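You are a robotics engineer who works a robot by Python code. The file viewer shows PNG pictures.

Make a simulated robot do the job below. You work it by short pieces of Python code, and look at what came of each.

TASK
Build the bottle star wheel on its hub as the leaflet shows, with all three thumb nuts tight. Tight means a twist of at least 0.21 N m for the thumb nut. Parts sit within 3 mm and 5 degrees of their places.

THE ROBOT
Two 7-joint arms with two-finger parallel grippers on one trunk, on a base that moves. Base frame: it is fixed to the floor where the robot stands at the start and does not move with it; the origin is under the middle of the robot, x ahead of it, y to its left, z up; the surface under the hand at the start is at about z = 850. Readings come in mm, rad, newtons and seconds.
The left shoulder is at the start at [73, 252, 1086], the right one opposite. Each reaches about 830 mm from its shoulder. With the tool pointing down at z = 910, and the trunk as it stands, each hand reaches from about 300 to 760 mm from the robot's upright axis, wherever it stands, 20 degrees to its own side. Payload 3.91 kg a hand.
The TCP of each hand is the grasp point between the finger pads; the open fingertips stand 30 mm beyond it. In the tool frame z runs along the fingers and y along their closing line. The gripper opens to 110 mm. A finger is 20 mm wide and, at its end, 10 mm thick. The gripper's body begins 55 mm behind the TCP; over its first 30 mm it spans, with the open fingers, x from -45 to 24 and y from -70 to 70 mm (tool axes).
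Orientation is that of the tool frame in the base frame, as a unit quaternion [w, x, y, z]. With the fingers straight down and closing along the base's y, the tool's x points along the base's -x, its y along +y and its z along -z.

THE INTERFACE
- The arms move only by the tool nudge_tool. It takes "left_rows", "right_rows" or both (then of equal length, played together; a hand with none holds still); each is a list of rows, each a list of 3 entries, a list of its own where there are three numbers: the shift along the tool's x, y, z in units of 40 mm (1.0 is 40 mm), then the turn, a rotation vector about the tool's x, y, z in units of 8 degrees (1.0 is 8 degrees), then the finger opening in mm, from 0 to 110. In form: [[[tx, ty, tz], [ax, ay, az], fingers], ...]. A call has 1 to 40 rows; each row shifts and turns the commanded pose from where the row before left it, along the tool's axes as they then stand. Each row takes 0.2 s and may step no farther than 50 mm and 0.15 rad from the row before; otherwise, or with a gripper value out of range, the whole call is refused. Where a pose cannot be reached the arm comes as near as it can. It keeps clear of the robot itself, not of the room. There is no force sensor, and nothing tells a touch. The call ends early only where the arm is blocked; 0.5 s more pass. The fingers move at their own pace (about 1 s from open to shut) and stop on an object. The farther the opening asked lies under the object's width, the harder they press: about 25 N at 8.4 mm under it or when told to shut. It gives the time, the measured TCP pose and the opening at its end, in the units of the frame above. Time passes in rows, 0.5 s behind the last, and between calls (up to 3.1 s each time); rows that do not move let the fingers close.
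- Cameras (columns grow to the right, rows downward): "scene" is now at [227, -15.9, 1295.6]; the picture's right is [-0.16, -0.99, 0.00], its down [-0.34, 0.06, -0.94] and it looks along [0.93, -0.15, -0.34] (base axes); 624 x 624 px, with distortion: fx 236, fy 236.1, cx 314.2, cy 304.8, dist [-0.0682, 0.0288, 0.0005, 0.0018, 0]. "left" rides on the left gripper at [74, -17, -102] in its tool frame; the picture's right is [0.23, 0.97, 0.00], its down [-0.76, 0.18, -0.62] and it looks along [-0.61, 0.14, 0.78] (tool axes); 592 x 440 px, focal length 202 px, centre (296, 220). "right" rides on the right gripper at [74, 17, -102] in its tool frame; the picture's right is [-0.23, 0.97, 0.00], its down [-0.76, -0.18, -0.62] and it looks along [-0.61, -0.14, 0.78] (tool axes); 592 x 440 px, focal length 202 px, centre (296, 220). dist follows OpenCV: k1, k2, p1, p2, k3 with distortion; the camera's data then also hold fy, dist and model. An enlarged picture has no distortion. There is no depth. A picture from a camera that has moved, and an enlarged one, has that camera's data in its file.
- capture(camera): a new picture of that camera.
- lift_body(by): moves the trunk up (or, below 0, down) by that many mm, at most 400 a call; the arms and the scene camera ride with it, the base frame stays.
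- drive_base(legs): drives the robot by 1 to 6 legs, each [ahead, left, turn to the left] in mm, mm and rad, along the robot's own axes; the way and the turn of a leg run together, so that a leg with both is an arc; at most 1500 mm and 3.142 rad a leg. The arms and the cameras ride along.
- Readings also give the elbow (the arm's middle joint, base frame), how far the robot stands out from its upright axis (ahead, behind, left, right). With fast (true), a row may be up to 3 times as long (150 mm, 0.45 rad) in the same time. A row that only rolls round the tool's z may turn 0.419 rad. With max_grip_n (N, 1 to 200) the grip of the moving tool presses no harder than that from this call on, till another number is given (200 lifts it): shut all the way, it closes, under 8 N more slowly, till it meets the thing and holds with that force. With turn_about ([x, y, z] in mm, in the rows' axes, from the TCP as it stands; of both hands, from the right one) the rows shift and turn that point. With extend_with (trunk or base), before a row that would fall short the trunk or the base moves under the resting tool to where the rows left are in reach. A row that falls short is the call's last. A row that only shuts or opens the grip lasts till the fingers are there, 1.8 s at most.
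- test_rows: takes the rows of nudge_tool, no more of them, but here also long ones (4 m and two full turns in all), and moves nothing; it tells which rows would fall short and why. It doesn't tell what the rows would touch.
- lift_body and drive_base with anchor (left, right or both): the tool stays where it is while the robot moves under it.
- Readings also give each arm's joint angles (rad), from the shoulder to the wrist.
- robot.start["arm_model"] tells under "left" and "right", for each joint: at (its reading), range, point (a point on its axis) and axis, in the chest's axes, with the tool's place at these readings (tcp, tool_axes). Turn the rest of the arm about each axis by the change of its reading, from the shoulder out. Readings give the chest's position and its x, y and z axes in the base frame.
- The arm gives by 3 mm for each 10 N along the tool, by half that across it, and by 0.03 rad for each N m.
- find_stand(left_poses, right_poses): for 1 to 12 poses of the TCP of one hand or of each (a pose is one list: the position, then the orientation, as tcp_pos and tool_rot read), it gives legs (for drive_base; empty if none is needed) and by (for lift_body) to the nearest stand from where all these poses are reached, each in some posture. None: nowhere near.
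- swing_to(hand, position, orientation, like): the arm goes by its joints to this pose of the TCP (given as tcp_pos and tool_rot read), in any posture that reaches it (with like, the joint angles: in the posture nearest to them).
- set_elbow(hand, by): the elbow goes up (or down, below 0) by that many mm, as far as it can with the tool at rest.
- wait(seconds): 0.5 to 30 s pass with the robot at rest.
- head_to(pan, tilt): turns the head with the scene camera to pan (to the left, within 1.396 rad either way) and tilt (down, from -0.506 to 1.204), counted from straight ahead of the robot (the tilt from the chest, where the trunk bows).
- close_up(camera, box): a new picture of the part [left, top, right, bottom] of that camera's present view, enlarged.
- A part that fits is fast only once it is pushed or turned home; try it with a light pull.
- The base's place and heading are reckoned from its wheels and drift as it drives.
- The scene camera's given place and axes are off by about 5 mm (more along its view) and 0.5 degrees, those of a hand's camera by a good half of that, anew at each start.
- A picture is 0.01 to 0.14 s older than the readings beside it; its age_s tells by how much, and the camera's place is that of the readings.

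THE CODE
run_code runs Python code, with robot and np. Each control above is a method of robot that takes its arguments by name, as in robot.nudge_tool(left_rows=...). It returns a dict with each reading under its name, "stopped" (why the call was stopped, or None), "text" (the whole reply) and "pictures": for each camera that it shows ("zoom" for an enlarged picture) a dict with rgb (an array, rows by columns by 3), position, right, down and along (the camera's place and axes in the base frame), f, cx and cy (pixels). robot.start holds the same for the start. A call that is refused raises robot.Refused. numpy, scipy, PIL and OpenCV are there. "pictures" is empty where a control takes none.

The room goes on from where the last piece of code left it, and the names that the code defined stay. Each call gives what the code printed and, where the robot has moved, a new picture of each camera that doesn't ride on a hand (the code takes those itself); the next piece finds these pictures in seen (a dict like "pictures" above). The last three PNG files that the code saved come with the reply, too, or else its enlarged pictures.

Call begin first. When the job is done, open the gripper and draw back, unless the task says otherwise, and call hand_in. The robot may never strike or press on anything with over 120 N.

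Request:
begin()

```text
The code runs in /workdir/runs/start0.
time: 0.0
left_tcp_pos: [363.8, -38.5, 1280.6]
left_tool_rot: [0.0, 0.001, 1.0, 0.0]
left_finger_gap: 109.9
left_joint angles: [2.875, 0.01, -1.323, 1.197, 2.265, -2.011, 1.449]
left_elbow: [308.1, 225.8, 1326.0]
right_tcp_pos: [314.1, -347.3, 1289.2]
right_tool_rot: [0.002, 0.001, 1.0, -0.001]
right_finger_gap: 109.9
right_joint angles: [0.588, 2.313, 0.688, 1.686, -0.635, 2.011, -2.539]
right_elbow: [84.1, -485.7, 1323.6]
trunk travel left (down, up): [-350.0, 164.0]
robot x, y, heading: [-0.5, 1.6, -0.004]
stands out: [412.0, 306.0, 313.0, 565.0]
chest position: [55.8, -0.1, 1096.3]
chest axes: [[0.8595, 0.0, -0.5112], [0.0, 1.0, 0.0], [0.5112, 0.0, 0.8595]]
head pan, tilt: [-0.166, 0.351]
at 0 s; pictures: scene
```

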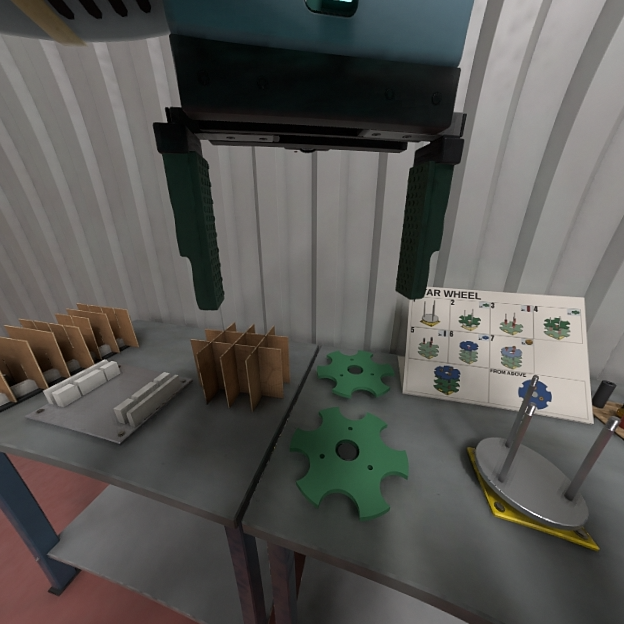

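```python
from PIL import Image
import json
print(robot.start.keys())
print(robot.start['arm_model'])
r=robot.close_up(camera='scene',box=[395,270,605,440])
Image.fromarray(r['pictures']['zoom']['rgb']).save('z1.png')
print({k:(v if k!='rgb' else v.shape) for k,v in r['pictures']['zoom'].items()})
r=robot.capture(camera='left'); Image.fromarray(r['pictures']['left']['rgb']).save('l.png')
r=robot.capture(camera='right'); Image.fromarray(r['pictures']['right']['rgb']).save('r.png')
print(r['text'])
```

```text
dict_keys(['stopped', 'text', 'time', 'left_tcp_pos', 'left_tool_rot', 'left_finger_gap', 'left_joint angles', 'left_elbow', 'right_tcp_pos', 'right_tool_rot', 'right_finger_gap', 'right_joint angles', 'right_elbow', 'trunk travel left (down, up)', 'robot x, y, heading', 'stands out', 'chest position', 'chest axes', 'head pan, tilt', 'pictures', 'arm_model'])
{'left': {'at': [2.87543, 0.01082, -1.32244, 1.1966, 2.26544, -2.0101, 1.44793], 'range': [[-1.15192, 2.96706], [-0.40143, 2.56563], [-2.56563, 2.56563], [0.03491, 2.51327], [-2.86234, 2.86234], [-2.00713, 2.00713], [-3.00197, 3.00197]], 'point': [[20.0, 182.0, 0.0], [20.0, 252.0, 0.0], [46.3, 253.1, 96.3], [100.5, 226.5, 323.3], [98.4, 149.1, 390.9], [72.9, -38.5, 479.1], [101.0, -38.5, 431.9]], 'axis': [[0.0, -1.0, 0.0], [-0.9648, 0.0, 0.263], [-0.263, -0.0108, -0.9647], [0.9359, -0.2458, -0.2524], [0.122, 0.8982, -0.4222], [-0.853, -0.1226, -0.5074], [-0.5112, 0.0, 0.8595]], 'slides': [False, False, False, False, False, False, False], 'tcp': [170.1, -38.5, 315.8], 'tool_axes': [[-0.8595, 0.0, -0.5112], [0.0, 1.0, 0.0], [0.5112, 0.0, -0.8595]]}, 'right': {'at': [0.58748, 2.31239, 0.68853, 1.68581, -0.63513, 2.00992, -2.54015], 'range': [[-1.15192, 2.96706], [-0.40143, 2.56563], [-2.56563, 2.56563], [0.03491,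 2.51327], [-2.86234, 2.86234], [-2.00713, 2.00713], [-3.00197, 3.00197]], 'point': [[20.0, -182.0, 0.0], [20.0, -252.0, 0.0], [-17.4, -325.6, 56.1], [-93.1, -484.5, 211.6], [-61.3, -454.8, 304.8], [27.2, -348.1, 461.0], [55.3, -348.0, 413.8]], 'axis': [[0.0, -1.0, 0.0], [-0.8324, 0.0, -0.5542], [-0.3744, -0.7374, 0.5622], [-0.8444, 0.5216, 0.1218], [0.4235, 0.5109, 0.748], [-0.4852, 0.8253, -0.289], [0.5123, 0.0005, -0.8588]], 'slides': [False, False, False, False, False, False, False], 'tcp': [124.5, -348.0, 297.8], 'tool_axes': [[-0.8588, 0.0013, -0.5123], [0.0008, 1.0, 0.0011], [0.5123, 0.0005, -0.8588]]}}
{'position': array([ 227. ,  -15.9, 1295.6]), 'right': array([-0.1644, -0.9864,  0.    ]), 'down': array([-0.3382,  0.0564, -0.9394]), 'along': array([ 0.9266, -0.1545, -0.3429]), 'f': 676.4, 'cx': -233.3, 'cy': 162.8, 'age_s': 0.035, 'rgb': (624, 624, 3)}
taken
at 0 s; pictures: z1.png, l.png, r.png
```

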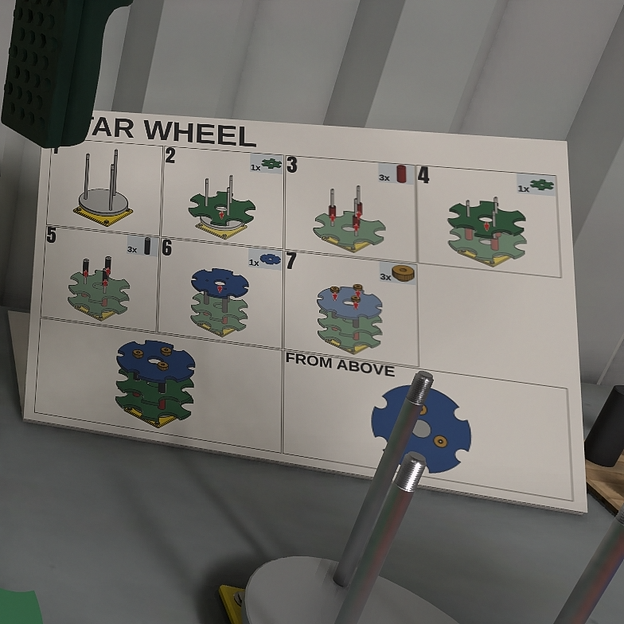

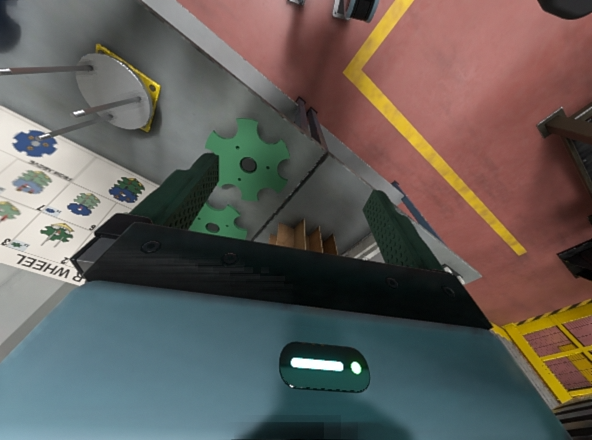

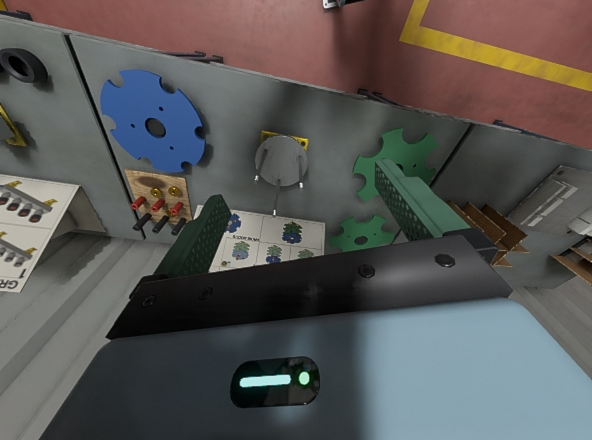

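```python
import cv2
from scipy.spatial.transform import Rotation as Rot
S=dict(robot.start)
def upd(r):
    for k,v in r.items():
        if k not in('pictures','text'): S[k]=v
    return r
def q2R(q): return Rot.from_quat([q[1],q[2],q[3],q[0]]).as_matrix()
def R2q(R):
    q=Rot.from_matrix(R).as_quat(); return [float(q[3]),float(q[0]),float(q[1]),float(q[2])]
def save(p,name):
    Image.fromarray(p['rgb']).save(name)
def cap(cam,name=None):
    r=robot.capture(camera=cam); p=r['pictures'][cam]
    if name: save(p,name)
    return p
def zoom(cam,box,name=None):
    r=robot.close_up(camera=cam,box=[int(b) for b in box]); p=r['pictures']['zoom']
    if name: save(p,name)
    return p
def ray(p,u,v):
    f=p['f']; fy=p.get('fy',f)
    if 'dist' in p and p['dist'] is not None:
        K=np.array([[f,0,p['cx']],[0,fy,p['cy']],[0,0,1.]])
        xy=cv2.undistortPointsIter(np.array([[[u,v]]],float),K,np.array(p['dist'],float),None,None,(3,100,1e-9))[0,0]
    else: xy=[(u-p['cx'])/f,(v-p['cy'])/fy]
    d=xy[0]*np.array(p['right'])+xy[1]*np.array(p['down'])+np.array(p['along'])
    return np.array(p['position'],float),d/np.linalg.norm(d)
def hit(p,u,v,z):
    o,d=ray(p,u,v); return o+d*(z-o[2])/d[2]
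def proj(p,X):
    X=np.atleast_2d(np.array(X,float))-np.array(p['position'])
    c=np.stack([X@np.array(p['right']),X@np.array(p['down']),X@np.array(p['along'])],1)
    f=p['f']; fy=p.get('fy',f)
    if 'dist' in p and p['dist'] is not None:
        K=np.array([[f,0,p['cx']],[0,fy,p['cy']],[0,0,1.]])
        return cv2.projectPoints(c,np.zeros(3),np.zeros(3),K,np.array(p['dist'],float))[0][:,0]
    return np.stack([f*c[:,0]/c[:,2]+p['cx'],fy*c[:,1]/c[:,2]+p['cy']],1)
def tri(obs):
    A=np.zeros((3,3));b=np.zeros(3)
    rs=[ray(*o) for o in obs]
    for o,d in rs:
        M=np.eye(3)-np.outer(d,d);A+=M;b+=M@o
    X=np.linalg.solve(A,b)
    return X,[float(np.linalg.norm(np.cross(X-o,d))) for o,d in rs]
np.set_printoptions(precision=2,suppress=True,linewidth=150)
P0=robot.start['pictures']['scene']
print({k:v for k,v in P0.items() if k!='rgb'})
L0=cap('left');R0=cap('right')
print({k:v for k,v in R0.items() if k!='rgb'})
r=upd(robot.head_to(pan=-0.8,tilt=0.6)); print(r['text'])
```

```text
{'position': array([ 227. ,  -15.9, 1295.6]), 'right': array([-0.16, -0.99,  0.  ]), 'down': array([-0.34,  0.06, -0.94]), 'along': array([ 0.93, -0.15, -0.34]), 'f': 236.0, 'cx': 314.2, 'cy': 304.8, 'fy': 236.1, 'dist': array([-0.07,  0.03,  0.  ,  0.  ,  0.  ]), 'model': 'radial', 'age_s': 0.035}
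{'position': array([ 242.1, -331.6, 1391.8]), 'right': array([0.23, 0.97, 0.  ]), 'down': array([ 0.76, -0.18,  0.62]), 'along': array([ 0.61, -0.14, -0.78]), 'f': 202.0, 'cx': 296.0, 'cy': 220.0, 'age_s': 0.034}
time: 1.0
left_tcp_pos: [363.8, -38.5, 1280.6]
left_tool_rot: [0.0, 0.001, 1.0, 0.0]
left_finger_gap: 109.9
left_joint angles: [2.875, 0.01, -1.323, 1.197, 2.265, -2.011, 1.449]
left_elbow: [308.1, 225.8, 1326.0]
right_tcp_pos: [314.1, -347.3, 1289.1]
right_tool_rot: [0.002, 0.001, 1.0, -0.001]
right_finger_gap: 109.9
right_joint angles: [0.588, 2.313, 0.688, 1.686, -0.635, 2.011, -2.539]
right_elbow: [84.1, -485.7, 1323.6]
trunk travel left (down, up): [-350.0, 164.0]
robot x, y, heading: [-0.5, 1.6, -0.004]
stands out: [412.0, 306.0, 313.0, 565.0]
chest position: [55.8, -0.1, 1096.3]
chest axes: [[0.8595, 0.0, -0.5112], [0.0, 1.0, 0.0], [0.5112, 0.0, 0.8595]]
head pan, tilt: [-0.194, 0.361]
cut short: leg 1
at 1 s; pictures: scene
```

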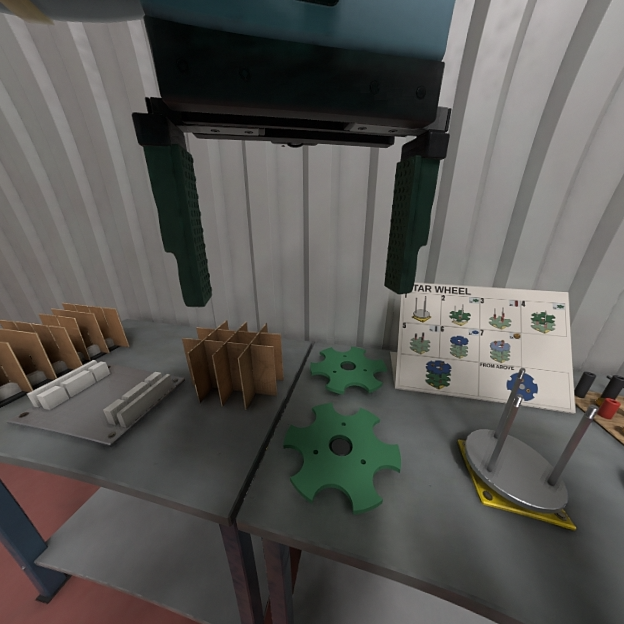

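```python
print(r['stopped'])
for n,(u,v),(u2,v2) in [('g1',(347,449),(248,164)),('g2',(355,368),(213,228)),('hubfront',(584,517),(79,83))]:
    print(n,tri([(P0,u,v),(L0,u2,v2)]))
for n,(u,v) in dict(hub=(281,160),blue=(155,128),g1=(398,165),g2=(361,240),tray=(157,200),e1=(67,35),e2=(473,122),e3=(140,238),lf1=(197,205),lf2=(325,222)).items():
    print(n,hit(R0,u,v,850))
for n,(u,v) in dict(g1=(347,449),g2=(355,368),e1=(243,522),e2=(320,346),lf1=(403,392),lf2=(594,421)).items():
    print(n,hit(P0,u,v,850))
z=zoom('right',[80,50,330,300],'z1.png')
z=zoom('right',[110,150,210,250],'z2.png')
```

```text
None
g1 (array([ 508.43, -121.51,  917.51]), [0.40699418696120254, 0.4069941869612231])
g2 (array([ 730.86, -208.03,  924.38]), [1.7233772646341805, 1.7233772646343366])
hubfront (array([ 493.09, -732.17,  596.76]), [15.670264845588138, 15.670264845588417])
hub [ 446.67 -420.26  850.  ]
blue [ 295.   -706.18  850.  ]
g1 [ 535.34 -102.56  850.  ]
g2 [ 811.47 -213.04  850.  ]
tray [ 484.31 -839.06  850.  ]
e1 [ 104.48 -763.58  850.  ]
e2 [460.3   69.58 850.  ]
e3 [  615.77 -1006.57   850.  ]
lf1 [ 530.38 -725.6   850.  ]
lf2 [ 694.9  -331.93  850.  ]
g1 [ 558.91 -139.95  850.  ]
g2 [ 830.58 -248.25  850.  ]
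e1 [461.83  59.88 850.  ]
e2 [ 985.7  -164.29  850.  ]
lf1 [ 699.46 -342.69  850.  ]
lf2 [ 530.23 -738.21  850.  ]
at 1 s; pictures: z1.png, z2.png
```

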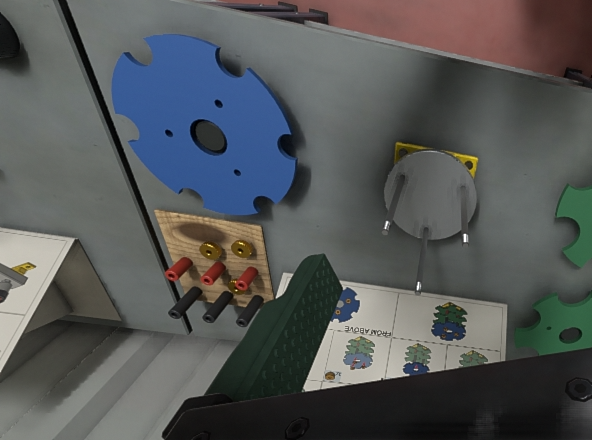

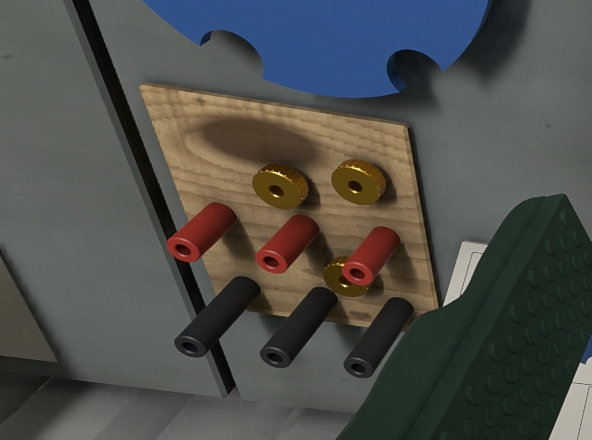

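```python
G={'left':110.,'right':110.}
def pose(h): return np.array(S[h+'_tcp_pos'],float),q2R(S[h+'_tool_rot'])
def mkrows(p0,R0_,p1,R1,g,step=30.,astep=0.12,n=None):
    rv=Rot.from_matrix(R0_.T@R1).as_rotvec()
    if n is None: n=int(max(1,np.ceil(np.linalg.norm(p1-p0)/step),np.ceil(np.linalg.norm(rv)/astep)))
    rows=[];Rc=R0_.copy();dR=Rot.from_rotvec(rv/n).as_matrix()
    for i in range(n):
        t=Rc.T@((p1-p0)/n)
        rows.append([[float(x) for x in t/40],[float(x) for x in np.degrees(rv/n)/8],float(g)])
        Rc=Rc@dR
    return rows
def brief(h=None):
    for k in ([h] if h else ['left','right']):
        print(k,np.array(S[k+'_tcp_pos']),S[k+'_tool_rot'],'gap',S[k+'_finger_gap'],'j',np.array(S[k+'_joint angles']),'elb',np.array(S[k+'_elbow']))
def nudge(h,rows,**kw):
    r=None
    for i in range(0,len(rows),40):
        r=upd(robot.nudge_tool(**{h+'_rows':rows[i:i+40]},**kw))
        if r['stopped']: print('STOPPED',r['stopped'],r['text'][-300:]);break
    return r
def move(h,p=None,R=None,g=None,step=30.,astep=0.12,n=None,**kw):
    p0,R0_=pose(h)
    p=p0 if p is None else np.array(p,float); R=R0_ if R is None else R
    if g is not None: G[h]=g
    r=nudge(h,mkrows(p0,R0_,p,R,G[h],step,astep,n),**kw)
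    p1,R1=pose(h)
    e=p1-p; a=np.degrees(np.linalg.norm(Rot.from_matrix(R.T@R1).as_rotvec()))
    print(h,'at',p1,'err',e,'ang %.2f'%a,'gap',S[h+'_finger_gap'],'t',S['time'])
    return r
def test(h,wps,start=None):
    p0,R0_=start or pose(h);rows=[]
    for p,R in wps:
        p=np.array(p,float)
        rows+=mkrows(p0,R0_,p,R,G[h],step=150,astep=0.4);p0,R0_=p,R
    r=robot.test_rows(**{h+'_rows':rows}); print(len(rows),r['text']);return r
def Rz(a): return Rot.from_euler('z',a).as_matrix()
RD=np.array([[-1,0,0],[0,1,0],[0,0,-1.]])
test('left',[([330,280,1250],RD)])
```

```text
3 left hand would fall short: row 1, 2, 3 (row 1: the arm would meet the robot's body; short by 88.0 mm and 0.0 rad; another posture of the arm reaches the last pose; with extend_with the robot looks for a place from which the rows are in reach)
at 1 s; pictures: scene
```

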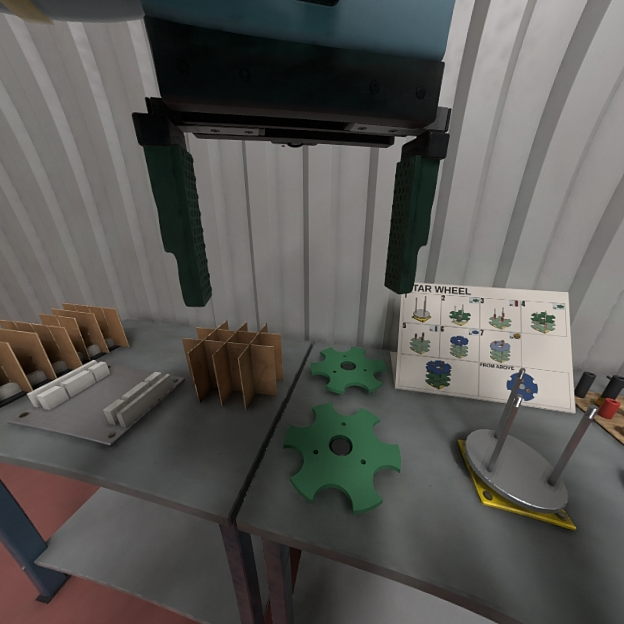

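```python
test('left',[([420,-38,1230],RD),([420,250,1180],RD)])
test('left',[([400,-38,1200],RD),([400,250,1150],RD)])
test('left',[([450,-38,1280],RD),([450,250,1200],RD)])
```

```text
3 every row is in reach
3 every row is in reach
3 every row is in reach
at 1 s; pictures: scene
```

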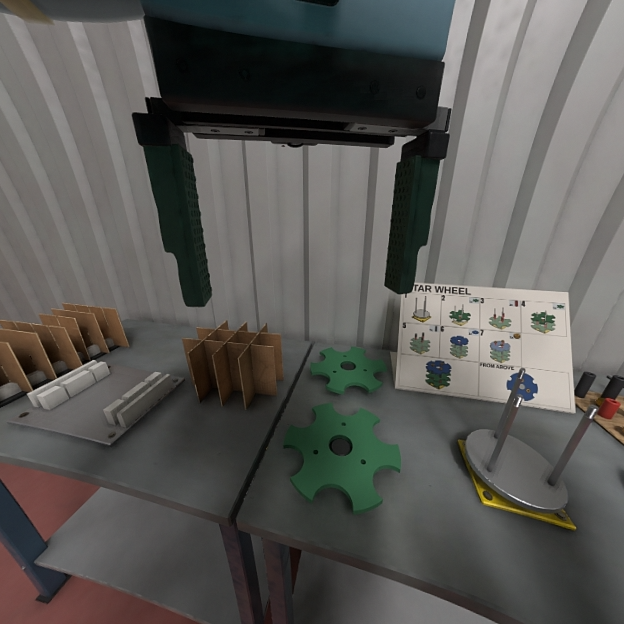

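```python
move('left',[430,-38,1240],RD); move('left',[420,280,1200],RD); brief()
r=upd(robot.head_to(pan=-0.75,tilt=0.6)); print(r['text'])
```

```text
left at [ 429.3  -35.9 1240. ] err [-0.7  2.1  0. ] ang 0.26 gap 109.9 t 2.1
left at [ 418.3  281.3 1200.6] err [-1.7  1.3  0.6] ang 0.53 gap 109.9 t 4.7
left [ 418.3  281.3 1200.6] [0.001, -0.004, 1.0, -0.002] gap 109.9 j [ 2.85  0.88 -1.6   1.73  2.16 -2.01  0.98] elb [ 247.6  491.2 1244.2]
right [ 314.  -347.1 1289.3] [0.002, 0.001, 1.0, -0.001] gap 109.9 j [ 0.59  2.31  0.69  1.69 -0.64  2.01 -2.54] elb [  84.1 -485.7 1323.6]
time: 6.0
left_tcp_pos: [418.8, 278.6, 1200.7]
left_tool_rot: [0.001, -0.004, 1.0, -0.001]
left_finger_gap: 109.9
left_joint angles: [2.848, 0.881, -1.599, 1.726, 2.162, -2.012, 0.984]
left_elbow: [246.5, 490.9, 1243.6]
right_tcp_pos: [314.1, -347.3, 1289.2]
right_tool_rot: [0.002, 0.001, 1.0, -0.001]
right_finger_gap: 109.9
right_joint angles: [0.588, 2.313, 0.688, 1.686, -0.635, 2.009, -2.539]
right_elbow: [84.1, -485.7, 1323.6]
trunk travel left (down, up): [-350.0, 164.0]
robot x, y, heading: [-0.5, 1.6, -0.004]
stands out: [471.0, 306.0, 558.0, 565.0]
chest position: [55.8, -0.1, 1096.4]
chest axes: [[0.8595, 0.0, -0.5111], [0.0, 1.0, 0.0], [0.5111, 0.0, 0.8595]]
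head pan, tilt: [-0.75, 0.599]
at 6 s; pictures: scene
```

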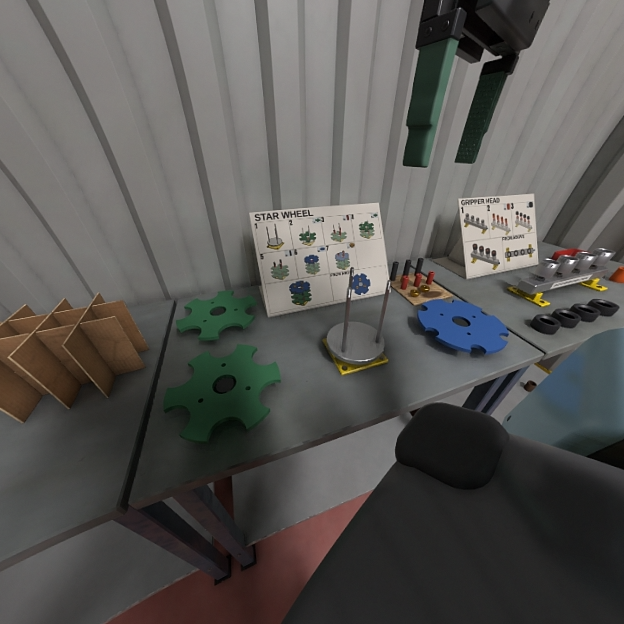

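```python
P1=seen['scene']
zoom('scene',[245,198,395,320],'z1.png')
zoom('scene',[250,210,330,290],'z2.png')
zoom('scene',[315,205,395,285],'z3.png')
```

```text
at 6 s; pictures: z1.png, z2.png, z3.png
```

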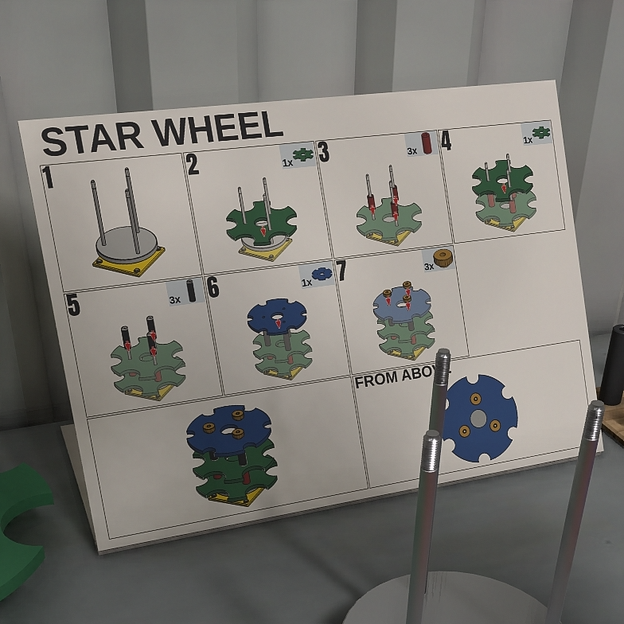

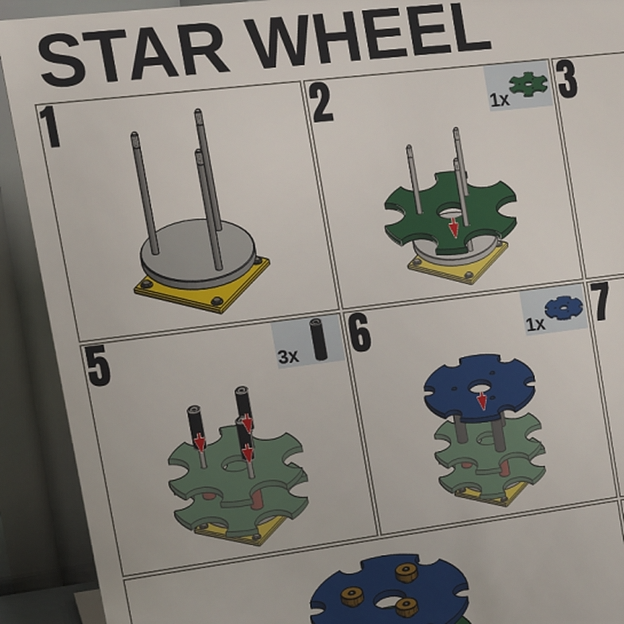

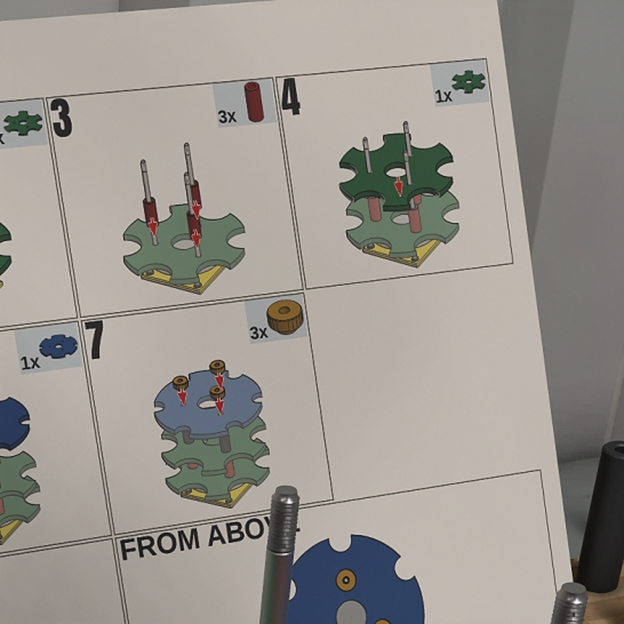

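```python
L1=cap('left','l.png');R1=cap('right','r.png')
print(tri([(P1,224,383),(P0,347,449),(L0,248,164)]))
print(tri([(P1,218,311),(P0,355,368),(L0,213,228)]))
print(tri([(P1,461,321),(R0,155,128)]))
print(tri([(P1,543,354),(R0,67,35)]))
print(tri([(P1,130,505),(R0,468,122),(P0,246,524)]))
zoom('scene',[150,270,300,450],'z1.png')
```

```text
(array([ 511.35, -123.75,  912.36]), [2.3506787779117695, 1.559881355106346, 1.247274592700825])
(array([ 749.29, -216.7 ,  906.57]), [3.9803839379793393, 2.8952805272541986, 4.061677886282311])
(array([ 289.  , -679.84,  888.56]), [2.2607696316373294, 2.2607696316372703])
(array([ 100.36, -773.75,  837.52]), [0.9303951147113106, 0.9303951147113033])
(array([456.63,  56.13, 853.1 ]), [2.308007226067504, 0.7371928037895281, 1.7099597564643767])
at 6 s; pictures: l.png, r.png, z1.png
```

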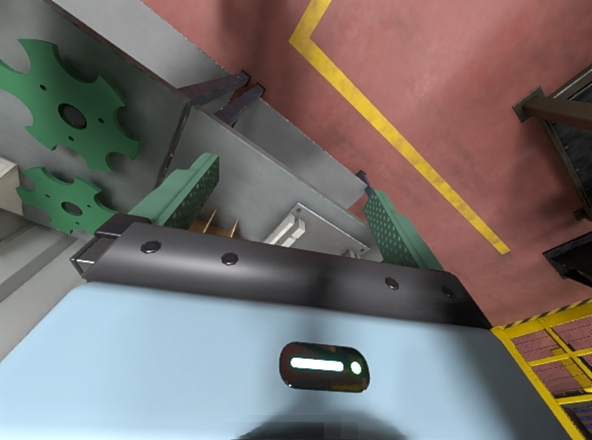

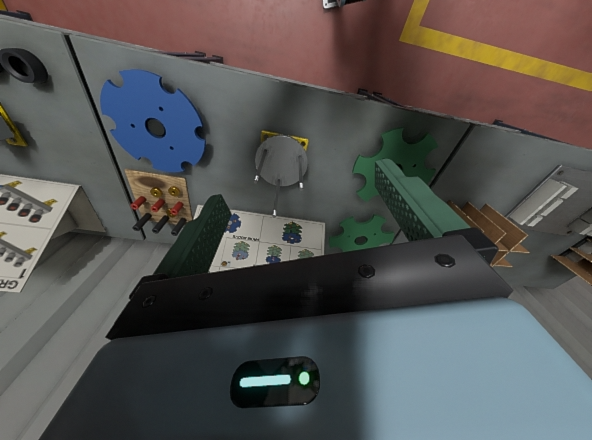

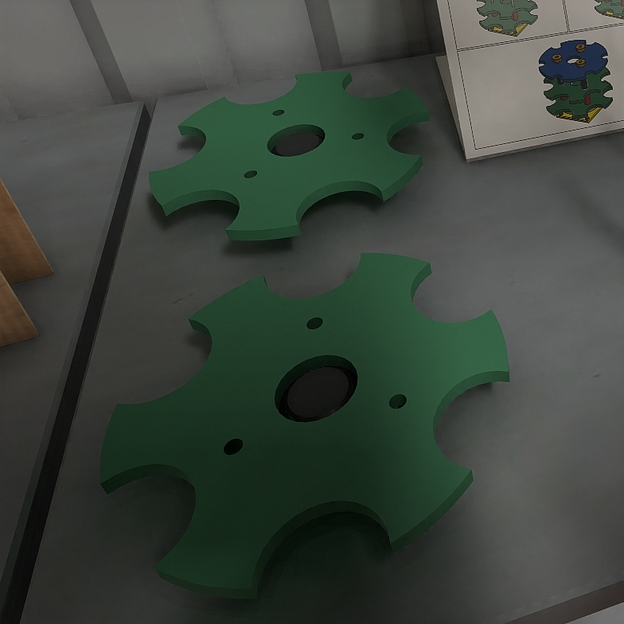

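```python
r=upd(robot.drive_base(legs=[[0,0,-0.402],[0,-220,0]])); print(r['text'])
r=upd(robot.head_to(pan=0,tilt=0.6))
L1=cap('left','l.png');R1=cap('right','r.png')
```

```text
time: 9.9
left_tcp_pos: [412.8, -107.1, 1201.8]
left_tool_rot: [0.0, 0.193, 0.981, 0.0]
left_finger_gap: 109.9
left_joint angles: [2.848, 0.881, -1.599, 1.726, 2.161, -2.012, 0.984]
left_elbow: [334.4, 148.8, 1244.8]
right_tcp_pos: [73.4, -646.7, 1288.6]
right_tool_rot: [0.001, 0.198, 0.98, 0.001]
right_finger_gap: 109.9
right_joint angles: [0.588, 2.313, 0.688, 1.686, -0.635, 2.009, -2.539]
right_elbow: [-190.4, -686.0, 1324.2]
trunk travel left (down, up): [-350.0, 164.0]
robot x, y, heading: [-84.0, -206.3, -0.397]
stands out: [471.0, 306.0, 559.0, 564.0]
chest position: [-32.0, -224.9, 1096.4]
chest axes: [[0.7924, -0.333, -0.5111], [0.3869, 0.9221, -0.0008], [0.4715, -0.1971, 0.8595]]
head pan, tilt: [-0.75, 0.599]
at 11 s; pictures: scene, l.png, r.png
```

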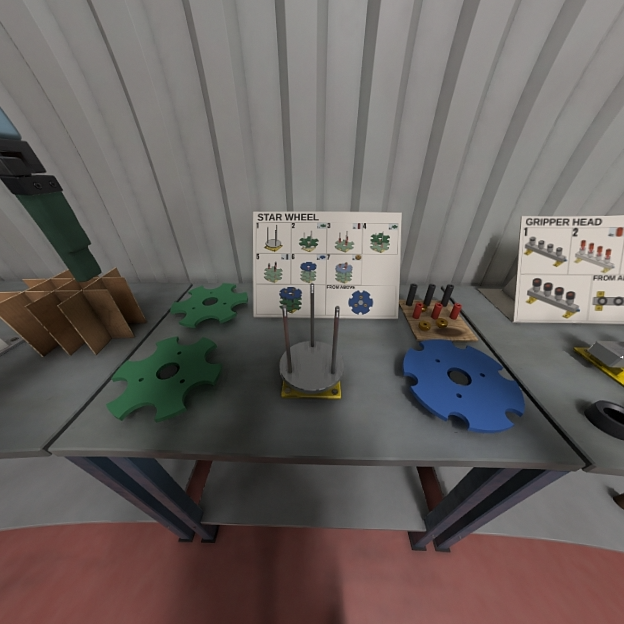

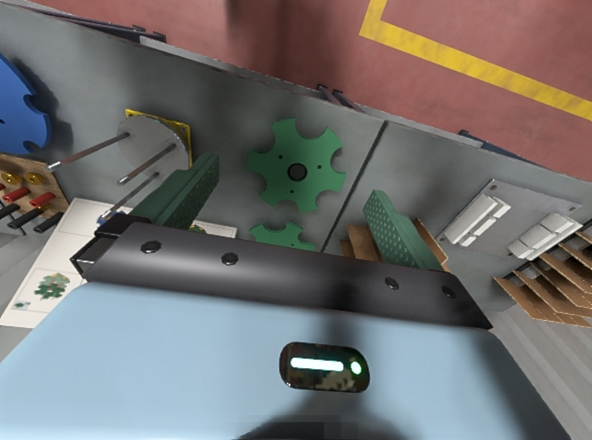

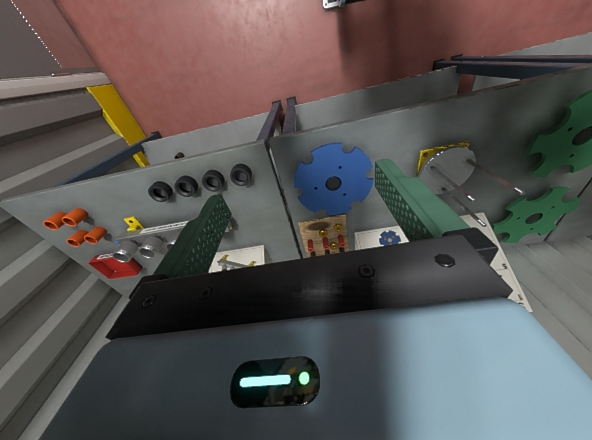

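```python
WR=Rz(-0.397);Wo=np.array([-84.,-206.3,0])
def toW(p): return WR.T@(np.array(p,float)-Wo)
def toB(p): return WR@np.array(p,float)+Wo
def picW(p,cam=None):
    q=dict(p); q['position']=toW(p['position'])
    for k in('right','down','along'): q[k]=WR.T@np.array(p[k])
    q['cam']=cam
    if cam in('left','right'): q['tcp'],q['R']=pose(cam)
    return q
def pose(h): return toW(S[h+'_tcp_pos']),WR.T@q2R(S[h+'_tool_rot'])
def cap(cam,name=None):
    r=robot.capture(camera=cam); p=picW(r['pictures'][cam],cam)
    if name: save(p,name)
    return p
def zoom(cam,box,name=None):
    r=robot.close_up(camera=cam,box=[int(b) for b in box]); p=picW(r['pictures']['zoom'],cam)
    if name: save(p,name)
    return p
def brief(h=None):
    for k in ([h] if h else ['left','right']):
        p,R=pose(k)
        print(k,p,'z',R[:,2],'x',R[:,0],'gap',S[k+'_finger_gap'],'j',np.array(S[k+'_joint angles']),'elb',toW(S[k+'_elbow']))
brief()
A_s=zoom('scene',[255,275,375,405],'z1.png')
A_l=zoom('left',[40,90,210,230],'z2.png')
A_r=zoom('right',[400,125,540,235],'z3.png')
```

```text
left [ 418.62  281.23 1199.8 ] z [ 0.  0. -1.] x [-1.   -0.01  0.  ] gap 109.9 j [ 2.85  0.88 -1.6   1.73  2.16 -2.01  0.98] elb [ 250.04  491.94 1244.1 ]
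right [ 315.05 -346.43 1289.7 ] z [ 0.  0. -1.] x [-1.  0. -0.] gap 109.9 j [ 0.59  2.31  0.69  1.69 -0.64  2.01 -2.54] elb [  87.35 -483.53 1324.2 ]
at 11 s; pictures: z1.png, z2.png, z3.png
```

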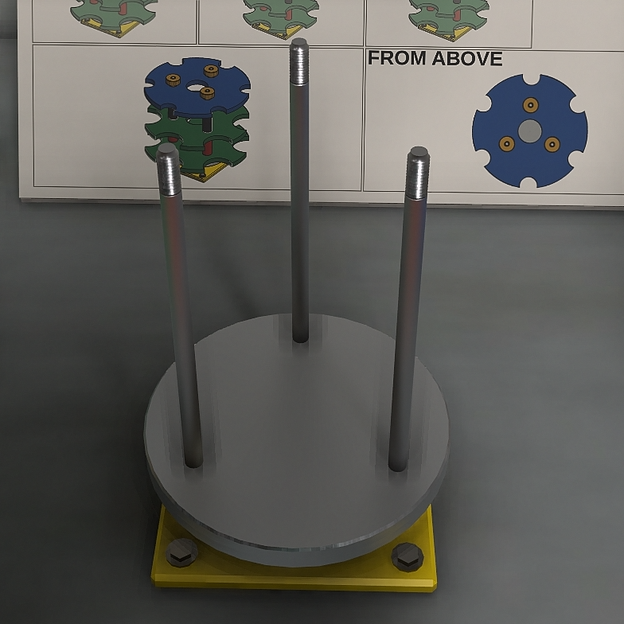

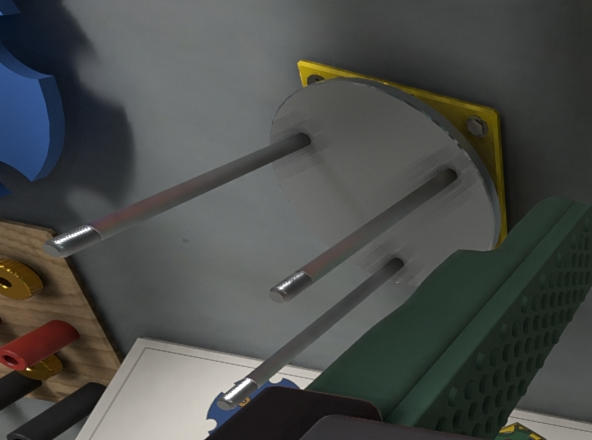

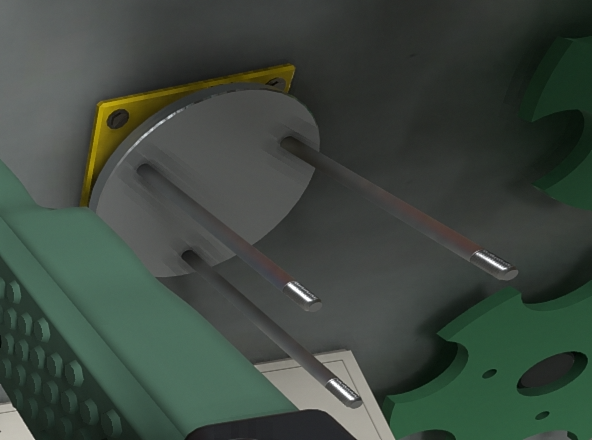

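```python
for n,a,b,c in [('tipL',(167,148),(278,296),(508,275)),('tipR',(418,152),(51,249),(313,306)),('tipB',(299,42),(227,403),(355,403)),('footL',(193,462),(449,175),(288,144)),('footR',(398,466),(303,140),(145,170)),('footB',(301,339),(397,263),(188,256))]:
    print(n,tri([(A_s,*a),(A_l,*b),(A_r,*c)]))
B_l=zoom('left',[230,105,370,225],'z1.png')
B_r=zoom('right',[275,130,395,265],'z2.png')
B_s=zoom('scene',[95,275,260,430],'z3.png')
```

```text
tipL (array([ 538.82,   53.16, 1053.33]), [2.318657359470525, 3.344006278589762, 3.1823437807076838])
tipR (array([ 536.41,  -33.49, 1053.7 ]), [1.7344186053998563, 3.0363538450984926, 3.1826155607844906])
tipB (array([ 612.63,    8.77, 1053.01]), [2.7776237085510744, 3.804607093498425, 3.1734753885271942])
footL (array([538.29,  53.69, 892.7 ]), [2.576496358438244, 3.176116282500517, 3.7607652690828504])
footR (array([536.53, -32.58, 892.53]), [3.164749726344033, 3.1328115615812915, 3.7661779825484127])
footB (array([612.47,   8.93, 891.96]), [3.10775219134869, 3.4232898250394985, 3.9423978232714365])
at 11 s; pictures: z1.png, z2.png, z3.png
```

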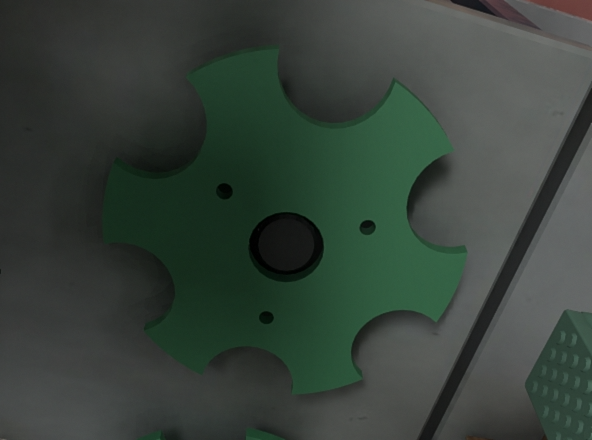

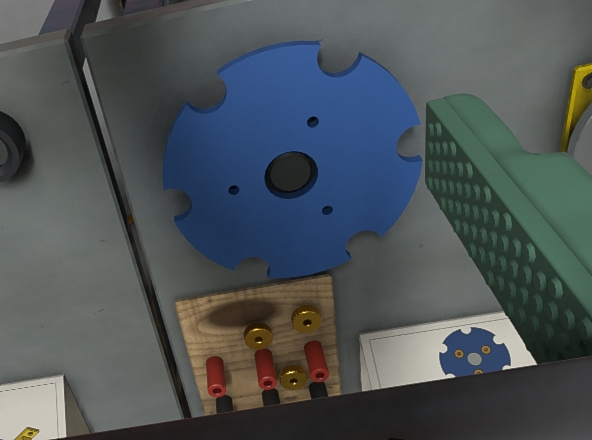

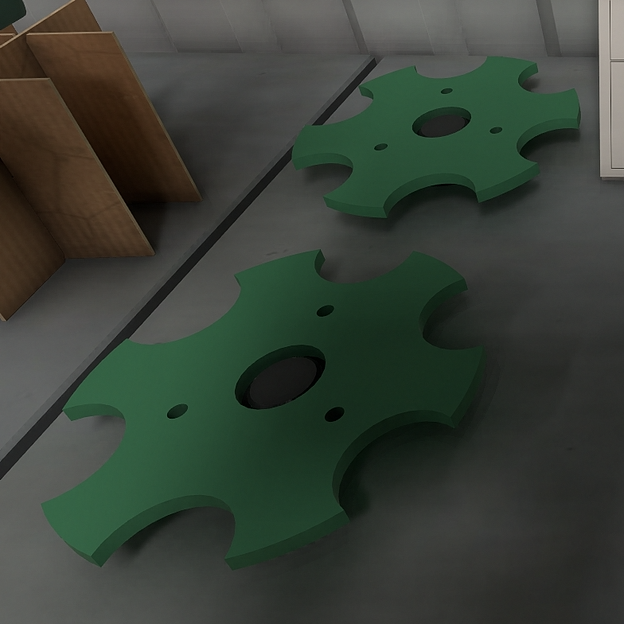

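```python
for n,a,b in [('h1',(224,190),(334,413)),('h2',(367,226),(177,411)),('h3',(266,317),(325,310)),('c',(186,74),(343,511)),('c2',(278,49),(225,557)),('c3',(394,82),(96,554)),('c4',(452,154),(43,502))]:
    print(n,tri([(B_l,*a),(B_s,*b)]))
def rect(p,cx,cy,z,half,ppm=2.5):
    n=int(2*half*ppm)
    ii,jj=np.meshgrid(np.arange(n),np.arange(n),indexing='ij')
    X=cx+half-(ii+0.5)/ppm;Y=cy+half-(jj+0.5)/ppm
    uv=proj(p,np.stack([X.ravel(),Y.ravel(),np.full(n*n,z)],1)).reshape(n,n,2).astype(np.float32)
    return cv2.remap(p['rgb'],uv[...,0],uv[...,1],cv2.INTER_CUBIC)
def grid(im,cx,cy,half,ppm,st=20):
    im=im.copy()
    for x in range(int(np.ceil((cx-half)/st))*st,int(cx+half),st):
        i=int((cx+half-x)*ppm);cv2.line(im,(0,i),(8,i),(255,255,0),1);cv2.putText(im,str(x),(10,i+4),0,0.35,(255,255,0),1)
    for y in range(int(np.ceil((cy-half)/st))*st,int(cy+half),st):
        j=int((cy+half-y)*ppm);cv2.line(im,(j,0),(j,8),(255,255,0),1);cv2.putText(im,str(y),(j-10,20),0,0.35,(255,255,0),1)
    return im
c=hit(B_l,286,247,892);print(c)
Image.fromarray(grid(rect(B_l,c[0],c[1],892,140),c[0],c[1],140,2.5)).save('a.png')
c=hit(B_r,291,175,892);print(c)
Image.fromarray(grid(rect(B_r,c[0],c[1],892,140),c[0],c[1],140,2.5)).save('b.png')
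c=hit(B_s,441,122,892);print(c)
Image.fromarray(grid(rect(B_s,c[0],c[1],892,140),c[0],c[1],140,2.5)).save('c.png')
```

```text
h1 (array([513.07, 267.98, 886.35]), [3.497460463010857, 3.497460463010697])
h2 (array([514.78, 355.22, 885.89]), [3.507382224129127, 3.507382224129138])
h3 (array([590.44, 310.61, 885.15]), [3.4571453036438378, 3.4571453036438133])
c (array([456.36, 236.81, 885.71]), [3.378641484296802, 3.3786414842968817])
c2 (array([433.15, 281.16, 886.17]), [3.333169684907414, 3.3331696849075154])
c3 (array([435.12, 344.61, 884.31]), [3.913870820626499, 3.9138708206266353])
c4 (array([462.5 , 389.19, 884.51]), [2.837445656747182, 2.837445656747047])
[533.12 312.16 892.  ]
[ 529.36 -288.26  892.  ]
[796.98 311.08 892.  ]
at 11 s; pictures: a.png, b.png, c.png
```

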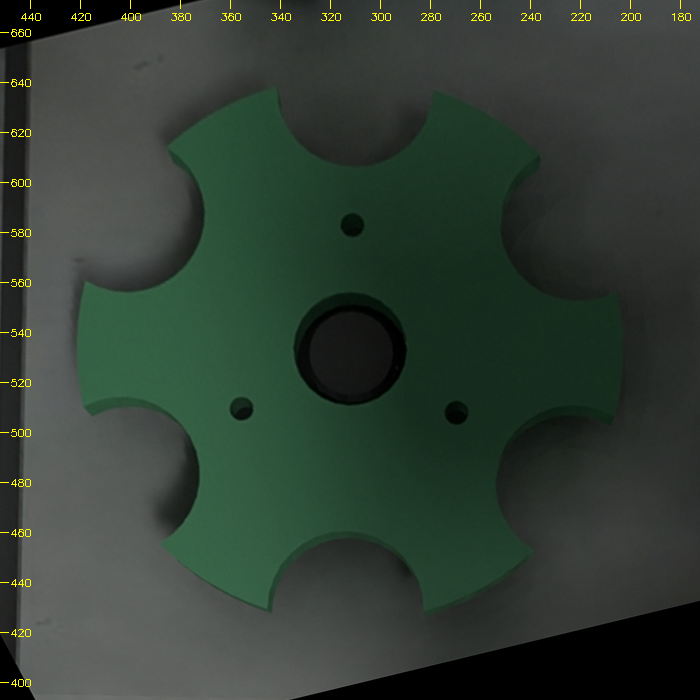

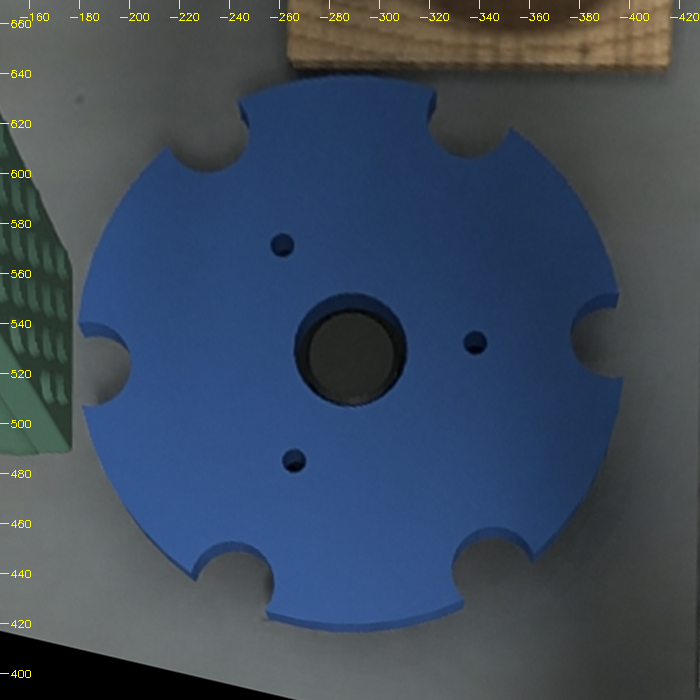

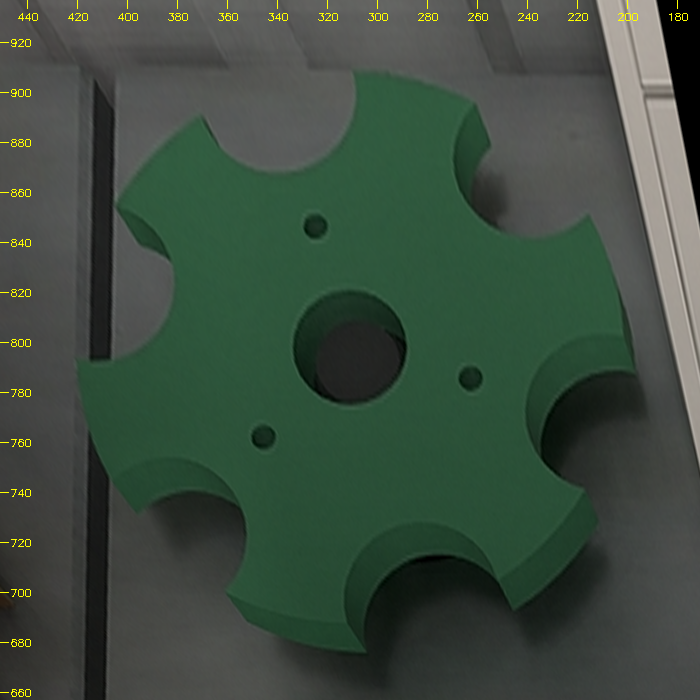

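```python
AM=robot.start['arm_model']
def chest():
    C=np.array(S['chest axes']).T  # columns = axes
    U,_,Vt=np.linalg.svd(C);C=U@Vt
    return toW(S['chest position']),WR.T@C
def fk(h,q,ch=None,full=False):
    m=AM[h];cp,CR=ch or chest()
    R=np.eye(3);t=np.zeros(3);pts=[];axs=[]
    for i in range(7):
        a=np.array(m['axis'][i]);a=a/np.linalg.norm(a);p=np.array(m['point'][i])
        pts.append(cp+CR@(R@p+t));axs.append(CR@R@a)
        Ri=Rot.from_rotvec(a*(q[i]-m['at'][i])).as_matrix()
        t=R@(p-Ri@p)+t;R=R@Ri
    T=np.array(m['tool_axes']).T;U,_,Vt=np.linalg.svd(T);T=U@Vt
    P=cp+CR@(R@np.array(m['tcp'])+t);RR=CR@R@T
    return (P,RR,np.array(pts),np.array(axs)) if full else (P,RR)
for h in('left','right'):
    P,RR,pts,axs=fk(h,S[h+'_joint angles'],full=True);print(P,pose(h)[0]);print(RR-pose(h)[1]);print(pts)
r=upd(robot.head_to(pan=0.75,tilt=0.2))
p=cap('scene');print(p['position'],proj(p,pose('left')[0]))
```

```text
[ 419.28  280.87 1200.83] [ 418.62  281.23 1199.8 ]
[[ 0. -0. -0.]
 [-0. -0. -0.]
 [ 0. -0.  0.]]
[[  72.89  183.52 1086.68]
 [  72.92  253.52 1086.69]
 [ 119.85  330.53 1129.52]
 [ 246.96  491.06 1244.61]
 [ 313.54  437.41 1301.63]
 [ 419.66  281.2  1390.87]
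 [ 419.55  281.11 1335.94]]
[ 314.77 -346.41 1289.28] [ 315.05 -346.43 1289.7 ]
[[ 0.  0.  0.]
 [ 0. -0. -0.]
 [-0. -0. -0.]]
[[  72.76 -180.48 1086.67]
 [  72.74 -250.48 1086.67]
 [  69.2  -324.03 1154.05]
 [  83.46 -482.85 1326.48]
 [ 158.44 -453.15 1390.32]
 [ 314.41 -346.49 1479.28]
 [ 314.48 -346.4  1424.35]]
[ 202.34   67.49 1310.  ] [[307.36 339.45]]
at 13 s; pictures: scene
```

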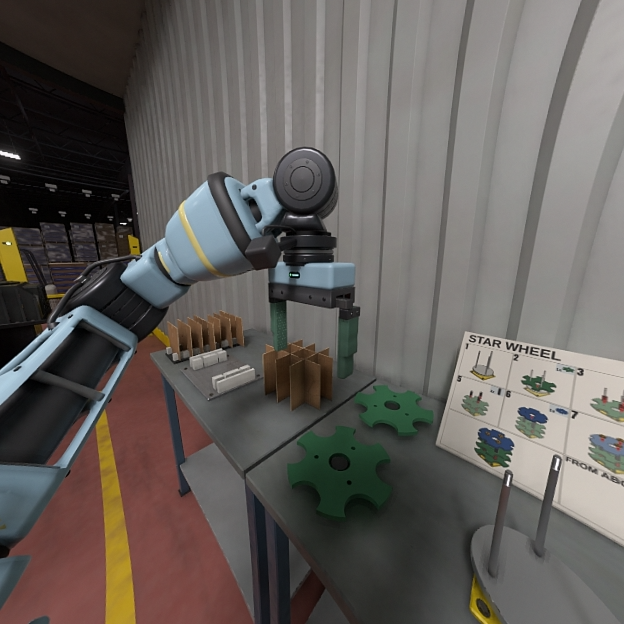

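```python
def toolrect(p,h,plane,off=0,ppm=2.5,zr=(-230,50),ur=(-120,130)):
    P,R=pose(h)
    zs=np.arange(zr[0],zr[1],1/ppm);us=np.arange(ur[0],ur[1],1/ppm)
    Z,U=np.meshgrid(zs,us,indexing='ij');O=np.full_like(Z,off)
    L=np.stack([U,O,Z] if plane=='x' else [O,U,Z],-1).reshape(-1,3)
    uv=proj(p,L@R.T+P).reshape(*Z.shape,2).astype(np.float32)
    im=cv2.remap(p['rgb'],uv[...,0],uv[...,1],cv2.INTER_CUBIC)
    for z in range(zr[0]+10,zr[1],20):
        i=int((z-zr[0])*ppm);cv2.line(im,(0,i),(8,i),(255,255,0),1);cv2.putText(im,str(z),(10,i+4),0,0.35,(255,255,0),1)
    for u in range(ur[0]+20,ur[1],20):
        j=int((u-ur[0])*ppm);cv2.line(im,(j,0),(j,8),(255,255,0),1);cv2.putText(im,str(u),(j-10,20),0,0.35,(255,255,0),1)
    return im
test('left',[([450,300,1230],Rz(-0.8)@RD)])
test('left',[([450,300,1230],Rz(0.75)@RD)])
```

```text
3 every row is in reach
2 every row is in reach
at 13 s; pictures: scene
```

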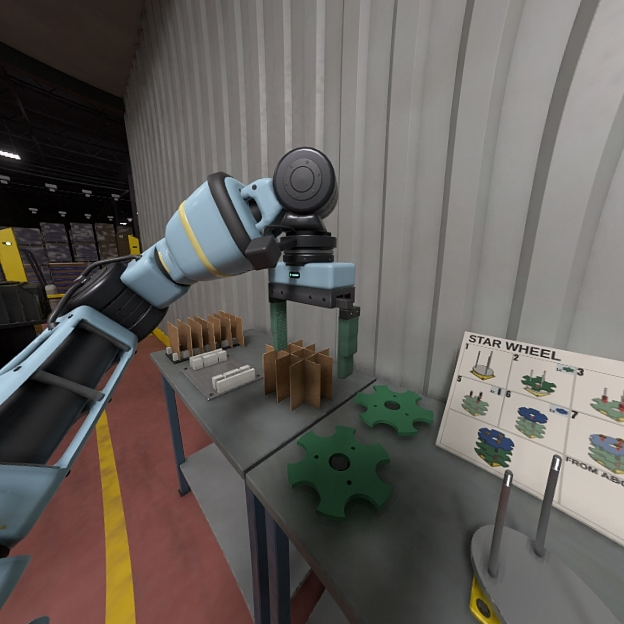

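```python
move('left',[450,300,1230],Rz(0.75)@RD)
p=zoom('scene',[220,170,400,370]);Image.fromarray(toolrect(p,'left','y',0)).save('a.png')
move('left',[450,300,1230],Rz(-0.82)@RD)
p=zoom('scene',[220,170,400,370]);Image.fromarray(toolrect(p,'left','x',0)).save('b.png')
brief('left')
```

```text
left at [ 452.49  299.77 1228.2 ] err [ 2.49 -0.23 -1.8 ] ang 0.46 gap 109.9 t 14.7
left at [ 451.9   297.79 1229.2 ] err [ 1.9  -2.21 -0.8 ] ang 76.84 gap 109.9 t 15.5
left [ 451.9   297.79 1229.2 ] z [-0. -0. -1.] x [-0.87 -0.5   0.  ] gap 109.9 j [ 2.96  0.81 -1.76  1.52  2.16 -2.01  1.31] elb [ 245.22  475.5  1269.4 ]
at 16 s; pictures: scene, a.png, b.png
```

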